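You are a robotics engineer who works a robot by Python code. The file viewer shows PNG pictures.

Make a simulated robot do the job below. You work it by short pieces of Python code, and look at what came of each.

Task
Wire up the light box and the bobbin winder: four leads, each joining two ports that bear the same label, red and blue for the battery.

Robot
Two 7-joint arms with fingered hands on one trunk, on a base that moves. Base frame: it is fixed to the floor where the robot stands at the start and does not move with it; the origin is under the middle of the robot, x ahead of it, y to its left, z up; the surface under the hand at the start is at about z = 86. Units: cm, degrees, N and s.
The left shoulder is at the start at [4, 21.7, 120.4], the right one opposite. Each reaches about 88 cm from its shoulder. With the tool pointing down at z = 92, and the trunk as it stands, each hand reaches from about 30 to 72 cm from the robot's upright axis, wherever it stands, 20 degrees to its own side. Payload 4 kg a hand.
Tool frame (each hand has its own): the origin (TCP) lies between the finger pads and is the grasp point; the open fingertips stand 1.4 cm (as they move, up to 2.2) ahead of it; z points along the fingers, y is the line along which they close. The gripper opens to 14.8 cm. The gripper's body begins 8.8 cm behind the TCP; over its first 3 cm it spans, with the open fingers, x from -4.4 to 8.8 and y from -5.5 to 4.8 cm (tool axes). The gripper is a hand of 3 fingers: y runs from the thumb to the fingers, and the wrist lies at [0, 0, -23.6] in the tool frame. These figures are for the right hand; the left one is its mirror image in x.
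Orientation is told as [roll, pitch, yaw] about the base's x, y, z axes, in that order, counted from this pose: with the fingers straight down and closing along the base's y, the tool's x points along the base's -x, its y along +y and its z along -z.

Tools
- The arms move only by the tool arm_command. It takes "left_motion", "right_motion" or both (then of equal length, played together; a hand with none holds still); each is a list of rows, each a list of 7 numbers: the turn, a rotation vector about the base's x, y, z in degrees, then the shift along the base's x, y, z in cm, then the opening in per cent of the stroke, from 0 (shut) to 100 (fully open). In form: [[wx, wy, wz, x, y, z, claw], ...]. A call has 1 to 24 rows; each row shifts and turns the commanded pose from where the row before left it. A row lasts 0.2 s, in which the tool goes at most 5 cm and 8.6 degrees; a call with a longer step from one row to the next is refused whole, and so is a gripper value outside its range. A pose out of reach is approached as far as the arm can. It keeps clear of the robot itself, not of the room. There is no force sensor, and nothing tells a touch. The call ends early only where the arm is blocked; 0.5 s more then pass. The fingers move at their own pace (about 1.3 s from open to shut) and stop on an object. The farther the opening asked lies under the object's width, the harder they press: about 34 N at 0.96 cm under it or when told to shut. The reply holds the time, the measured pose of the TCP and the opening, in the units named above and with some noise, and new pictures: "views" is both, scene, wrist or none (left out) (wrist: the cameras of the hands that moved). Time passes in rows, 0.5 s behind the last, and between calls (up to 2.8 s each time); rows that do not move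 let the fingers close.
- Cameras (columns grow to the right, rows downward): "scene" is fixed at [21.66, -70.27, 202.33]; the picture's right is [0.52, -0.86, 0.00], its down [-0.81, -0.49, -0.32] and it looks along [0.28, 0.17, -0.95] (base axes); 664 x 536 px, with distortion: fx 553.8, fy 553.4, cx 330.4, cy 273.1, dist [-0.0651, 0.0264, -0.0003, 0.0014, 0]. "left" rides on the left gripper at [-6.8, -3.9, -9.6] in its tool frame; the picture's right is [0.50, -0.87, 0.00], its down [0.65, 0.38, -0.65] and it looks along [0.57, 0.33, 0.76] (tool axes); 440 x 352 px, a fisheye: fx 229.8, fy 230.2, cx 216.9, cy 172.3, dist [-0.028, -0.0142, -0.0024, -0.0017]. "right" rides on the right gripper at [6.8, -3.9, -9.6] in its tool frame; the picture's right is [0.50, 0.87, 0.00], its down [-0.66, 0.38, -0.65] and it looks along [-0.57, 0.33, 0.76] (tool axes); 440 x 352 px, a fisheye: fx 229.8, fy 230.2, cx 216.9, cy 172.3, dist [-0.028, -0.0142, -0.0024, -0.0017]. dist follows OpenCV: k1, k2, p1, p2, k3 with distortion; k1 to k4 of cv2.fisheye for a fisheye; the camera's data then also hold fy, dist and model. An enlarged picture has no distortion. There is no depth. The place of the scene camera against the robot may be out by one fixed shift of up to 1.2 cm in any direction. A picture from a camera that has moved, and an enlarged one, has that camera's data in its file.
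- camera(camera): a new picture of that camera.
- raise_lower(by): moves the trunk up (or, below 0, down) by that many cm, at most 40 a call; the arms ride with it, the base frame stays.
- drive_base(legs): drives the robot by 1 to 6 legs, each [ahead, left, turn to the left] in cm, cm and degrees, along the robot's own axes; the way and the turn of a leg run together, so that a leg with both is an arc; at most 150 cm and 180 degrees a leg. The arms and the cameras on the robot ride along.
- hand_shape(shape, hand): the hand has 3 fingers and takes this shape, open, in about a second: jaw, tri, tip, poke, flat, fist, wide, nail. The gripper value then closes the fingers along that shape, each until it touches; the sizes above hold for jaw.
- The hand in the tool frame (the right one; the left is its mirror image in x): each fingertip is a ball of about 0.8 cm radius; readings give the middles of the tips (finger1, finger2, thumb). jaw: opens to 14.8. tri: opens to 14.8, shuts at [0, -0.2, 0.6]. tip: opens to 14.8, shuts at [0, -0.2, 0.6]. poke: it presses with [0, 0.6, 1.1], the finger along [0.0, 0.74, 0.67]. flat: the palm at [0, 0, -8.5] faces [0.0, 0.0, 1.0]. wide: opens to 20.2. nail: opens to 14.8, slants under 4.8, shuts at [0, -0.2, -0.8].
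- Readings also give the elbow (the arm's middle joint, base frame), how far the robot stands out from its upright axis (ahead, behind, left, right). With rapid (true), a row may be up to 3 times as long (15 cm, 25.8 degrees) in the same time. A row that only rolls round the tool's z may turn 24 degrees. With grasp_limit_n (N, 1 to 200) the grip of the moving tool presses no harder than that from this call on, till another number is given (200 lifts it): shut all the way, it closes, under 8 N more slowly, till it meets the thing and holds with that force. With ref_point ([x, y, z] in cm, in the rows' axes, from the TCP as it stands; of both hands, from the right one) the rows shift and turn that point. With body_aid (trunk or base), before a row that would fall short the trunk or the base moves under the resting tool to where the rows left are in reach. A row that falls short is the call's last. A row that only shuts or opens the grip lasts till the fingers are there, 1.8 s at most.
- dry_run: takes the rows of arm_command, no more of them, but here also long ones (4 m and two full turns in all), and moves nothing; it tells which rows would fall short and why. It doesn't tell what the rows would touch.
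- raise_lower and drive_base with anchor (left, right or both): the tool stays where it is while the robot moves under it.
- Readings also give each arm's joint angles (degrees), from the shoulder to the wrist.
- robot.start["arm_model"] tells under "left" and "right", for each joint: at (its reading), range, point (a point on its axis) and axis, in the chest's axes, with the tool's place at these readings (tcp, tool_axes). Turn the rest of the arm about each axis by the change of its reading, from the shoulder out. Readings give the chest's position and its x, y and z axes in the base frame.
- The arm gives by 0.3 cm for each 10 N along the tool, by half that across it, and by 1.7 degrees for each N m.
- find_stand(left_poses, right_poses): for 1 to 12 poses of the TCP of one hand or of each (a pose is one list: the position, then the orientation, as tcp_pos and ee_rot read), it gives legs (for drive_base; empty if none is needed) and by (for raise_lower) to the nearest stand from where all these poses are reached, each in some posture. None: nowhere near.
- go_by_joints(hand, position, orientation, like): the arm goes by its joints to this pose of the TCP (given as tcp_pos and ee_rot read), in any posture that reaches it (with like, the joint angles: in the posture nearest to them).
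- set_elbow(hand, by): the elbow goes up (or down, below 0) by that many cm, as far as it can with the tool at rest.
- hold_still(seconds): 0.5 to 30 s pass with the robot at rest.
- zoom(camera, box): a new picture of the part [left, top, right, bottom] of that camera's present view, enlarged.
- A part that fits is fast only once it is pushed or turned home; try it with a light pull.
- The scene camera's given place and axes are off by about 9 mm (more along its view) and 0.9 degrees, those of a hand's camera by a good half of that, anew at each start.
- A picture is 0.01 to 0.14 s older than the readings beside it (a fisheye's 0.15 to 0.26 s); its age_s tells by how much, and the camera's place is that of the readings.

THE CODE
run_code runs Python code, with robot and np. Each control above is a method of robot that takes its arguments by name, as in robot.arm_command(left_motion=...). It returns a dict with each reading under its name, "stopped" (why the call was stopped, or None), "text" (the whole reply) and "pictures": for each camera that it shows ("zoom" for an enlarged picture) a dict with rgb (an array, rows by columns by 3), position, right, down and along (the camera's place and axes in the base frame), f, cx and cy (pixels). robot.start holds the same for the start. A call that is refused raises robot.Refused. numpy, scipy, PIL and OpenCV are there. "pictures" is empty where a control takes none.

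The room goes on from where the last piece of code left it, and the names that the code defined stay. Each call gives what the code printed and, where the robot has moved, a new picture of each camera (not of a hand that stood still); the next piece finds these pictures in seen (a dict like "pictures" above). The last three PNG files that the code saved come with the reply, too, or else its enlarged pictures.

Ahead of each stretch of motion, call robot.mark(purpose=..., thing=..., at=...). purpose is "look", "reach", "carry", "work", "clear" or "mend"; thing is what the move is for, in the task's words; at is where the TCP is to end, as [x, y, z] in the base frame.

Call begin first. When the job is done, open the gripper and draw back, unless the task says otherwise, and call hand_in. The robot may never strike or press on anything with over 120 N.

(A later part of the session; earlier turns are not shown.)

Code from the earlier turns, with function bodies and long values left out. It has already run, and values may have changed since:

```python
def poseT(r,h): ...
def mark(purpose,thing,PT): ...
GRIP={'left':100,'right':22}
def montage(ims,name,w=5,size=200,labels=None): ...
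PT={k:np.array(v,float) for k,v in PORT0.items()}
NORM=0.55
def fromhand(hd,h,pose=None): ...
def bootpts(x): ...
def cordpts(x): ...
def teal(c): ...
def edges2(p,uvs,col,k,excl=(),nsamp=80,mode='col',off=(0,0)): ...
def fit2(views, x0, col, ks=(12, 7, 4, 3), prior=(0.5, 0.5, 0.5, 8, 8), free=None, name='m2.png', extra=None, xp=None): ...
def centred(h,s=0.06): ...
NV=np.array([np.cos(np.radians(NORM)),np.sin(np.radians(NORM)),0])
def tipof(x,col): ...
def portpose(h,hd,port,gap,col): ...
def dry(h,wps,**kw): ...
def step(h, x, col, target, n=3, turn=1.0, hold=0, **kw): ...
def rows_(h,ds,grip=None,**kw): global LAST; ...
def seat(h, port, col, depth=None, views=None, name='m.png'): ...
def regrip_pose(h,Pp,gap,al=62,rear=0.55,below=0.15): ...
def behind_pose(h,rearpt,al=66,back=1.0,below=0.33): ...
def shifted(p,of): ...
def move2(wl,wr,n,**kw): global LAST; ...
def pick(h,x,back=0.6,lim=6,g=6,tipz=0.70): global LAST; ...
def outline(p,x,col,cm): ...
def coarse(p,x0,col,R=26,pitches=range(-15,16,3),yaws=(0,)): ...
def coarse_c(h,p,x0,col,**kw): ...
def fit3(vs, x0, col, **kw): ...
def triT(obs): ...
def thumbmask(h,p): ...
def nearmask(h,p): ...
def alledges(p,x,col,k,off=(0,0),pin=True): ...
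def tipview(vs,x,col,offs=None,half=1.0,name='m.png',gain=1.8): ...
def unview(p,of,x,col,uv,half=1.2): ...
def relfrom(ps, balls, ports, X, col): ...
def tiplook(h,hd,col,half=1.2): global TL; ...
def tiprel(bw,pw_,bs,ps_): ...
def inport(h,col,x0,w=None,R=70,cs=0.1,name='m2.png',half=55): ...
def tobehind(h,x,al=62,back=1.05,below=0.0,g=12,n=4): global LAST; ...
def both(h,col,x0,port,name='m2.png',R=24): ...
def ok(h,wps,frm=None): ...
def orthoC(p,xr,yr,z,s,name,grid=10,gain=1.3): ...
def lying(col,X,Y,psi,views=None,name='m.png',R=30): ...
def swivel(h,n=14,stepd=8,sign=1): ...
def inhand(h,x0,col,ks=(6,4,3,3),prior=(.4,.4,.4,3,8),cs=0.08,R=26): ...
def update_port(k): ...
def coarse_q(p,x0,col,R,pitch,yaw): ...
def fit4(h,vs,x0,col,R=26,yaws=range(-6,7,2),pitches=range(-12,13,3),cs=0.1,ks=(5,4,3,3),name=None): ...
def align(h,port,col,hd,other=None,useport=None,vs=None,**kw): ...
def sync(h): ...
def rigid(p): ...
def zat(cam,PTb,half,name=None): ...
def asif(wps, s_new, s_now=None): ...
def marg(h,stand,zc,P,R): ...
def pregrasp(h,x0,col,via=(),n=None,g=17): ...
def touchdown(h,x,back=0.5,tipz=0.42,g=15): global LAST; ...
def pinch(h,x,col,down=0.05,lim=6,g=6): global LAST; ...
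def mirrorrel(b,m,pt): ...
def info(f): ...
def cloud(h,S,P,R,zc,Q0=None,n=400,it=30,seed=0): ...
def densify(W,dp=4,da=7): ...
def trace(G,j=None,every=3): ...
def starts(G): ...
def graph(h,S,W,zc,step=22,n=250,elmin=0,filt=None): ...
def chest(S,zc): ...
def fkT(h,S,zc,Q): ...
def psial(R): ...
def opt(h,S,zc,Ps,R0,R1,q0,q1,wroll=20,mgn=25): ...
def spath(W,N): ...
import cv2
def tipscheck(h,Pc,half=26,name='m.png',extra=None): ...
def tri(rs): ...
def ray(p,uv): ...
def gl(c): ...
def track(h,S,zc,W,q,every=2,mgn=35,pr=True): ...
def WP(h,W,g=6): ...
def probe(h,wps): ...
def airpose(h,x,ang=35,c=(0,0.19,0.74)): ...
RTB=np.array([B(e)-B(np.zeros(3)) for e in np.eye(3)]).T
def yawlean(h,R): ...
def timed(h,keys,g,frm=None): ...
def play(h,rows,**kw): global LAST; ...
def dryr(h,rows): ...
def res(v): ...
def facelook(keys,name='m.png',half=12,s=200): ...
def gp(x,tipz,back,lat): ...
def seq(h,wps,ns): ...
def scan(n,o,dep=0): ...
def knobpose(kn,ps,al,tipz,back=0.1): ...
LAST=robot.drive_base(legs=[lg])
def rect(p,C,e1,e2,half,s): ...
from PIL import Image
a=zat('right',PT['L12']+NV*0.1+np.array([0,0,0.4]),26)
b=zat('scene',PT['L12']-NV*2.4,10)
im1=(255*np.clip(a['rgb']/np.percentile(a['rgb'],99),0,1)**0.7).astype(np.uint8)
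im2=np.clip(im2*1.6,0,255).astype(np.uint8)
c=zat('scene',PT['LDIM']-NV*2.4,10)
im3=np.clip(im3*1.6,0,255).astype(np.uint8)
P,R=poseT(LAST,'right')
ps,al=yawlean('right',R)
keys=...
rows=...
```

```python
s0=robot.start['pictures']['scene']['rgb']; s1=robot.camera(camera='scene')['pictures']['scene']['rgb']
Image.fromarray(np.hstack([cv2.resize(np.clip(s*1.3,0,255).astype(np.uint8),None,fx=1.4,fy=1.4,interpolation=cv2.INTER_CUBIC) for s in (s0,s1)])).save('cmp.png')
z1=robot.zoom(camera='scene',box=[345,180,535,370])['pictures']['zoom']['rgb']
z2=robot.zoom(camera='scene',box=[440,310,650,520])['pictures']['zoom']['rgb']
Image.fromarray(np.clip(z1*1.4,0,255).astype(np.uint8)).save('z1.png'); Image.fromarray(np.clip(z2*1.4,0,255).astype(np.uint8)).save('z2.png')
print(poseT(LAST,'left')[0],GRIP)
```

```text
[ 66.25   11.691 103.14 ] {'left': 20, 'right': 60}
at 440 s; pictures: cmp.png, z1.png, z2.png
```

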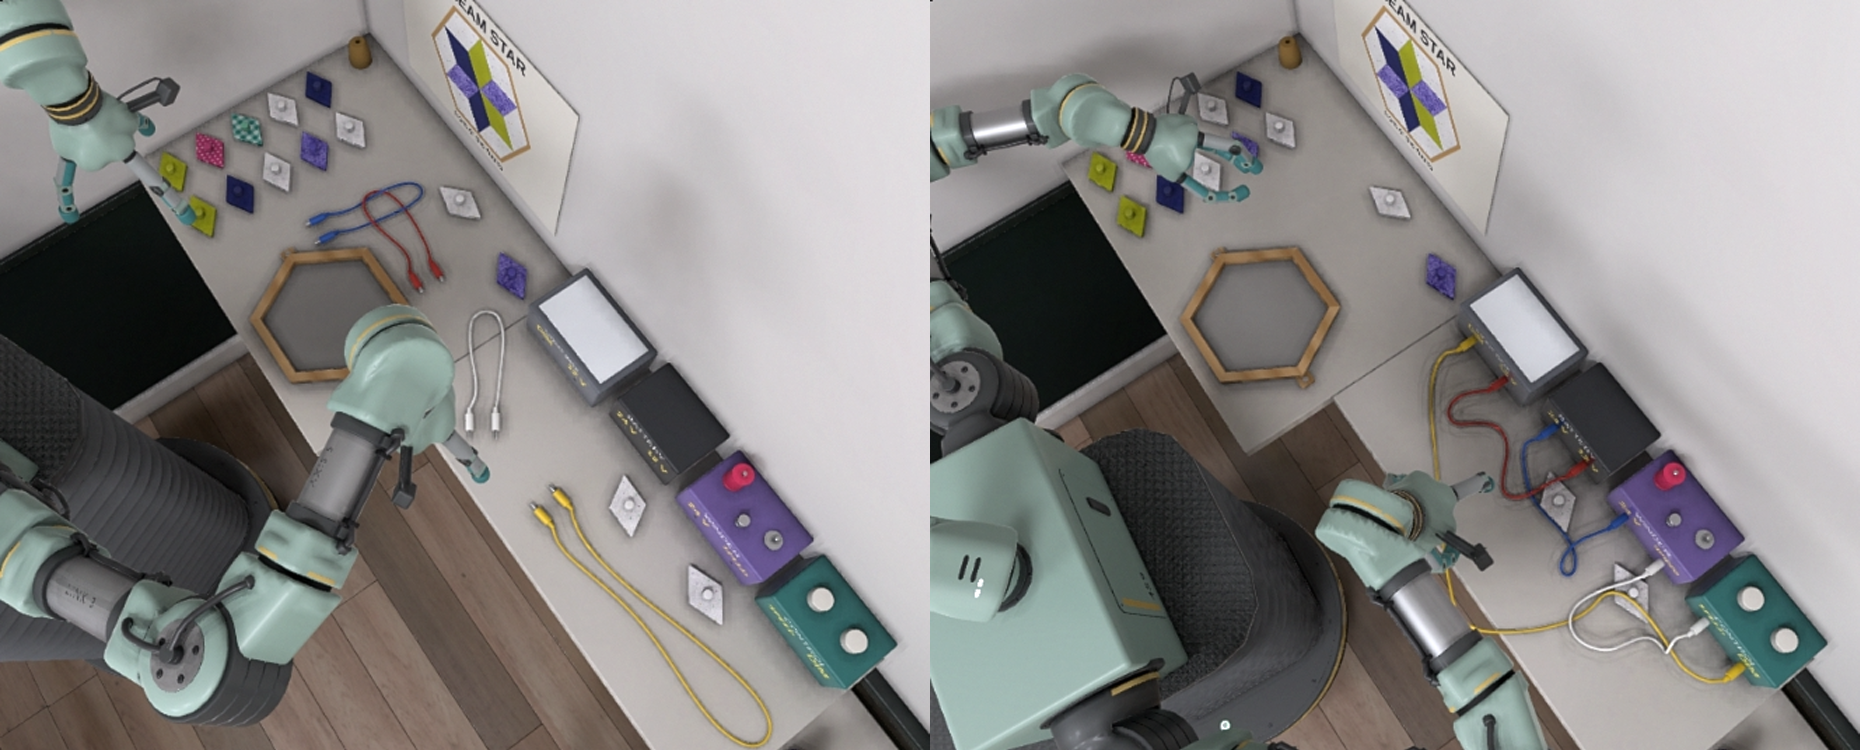

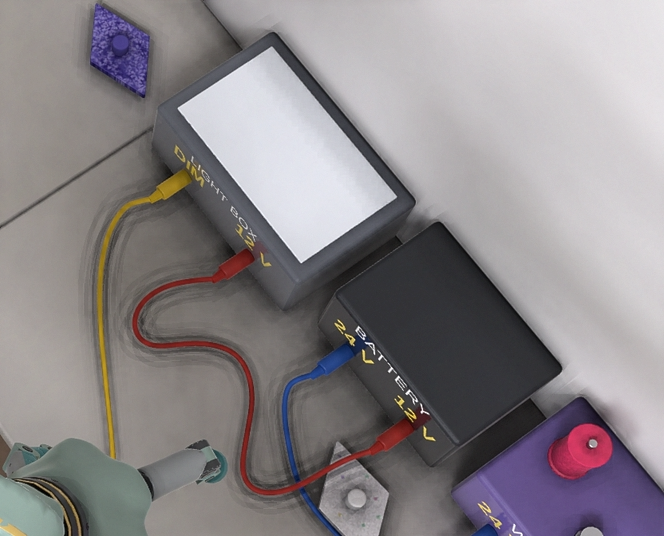

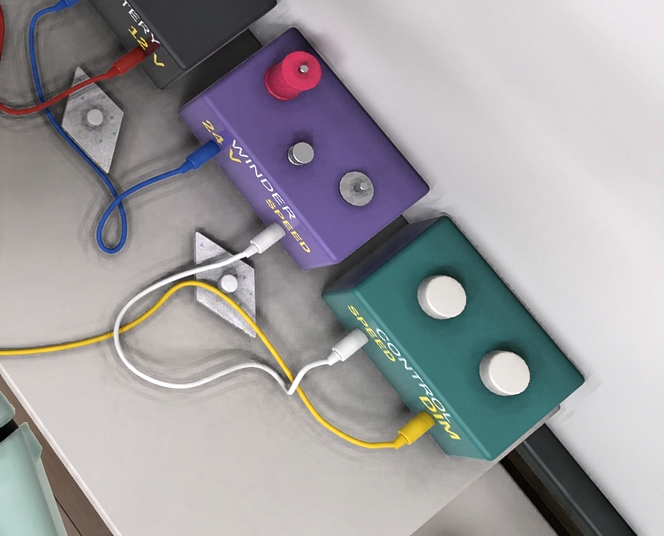

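Request:
hand_in()

```text
Handed in.
```

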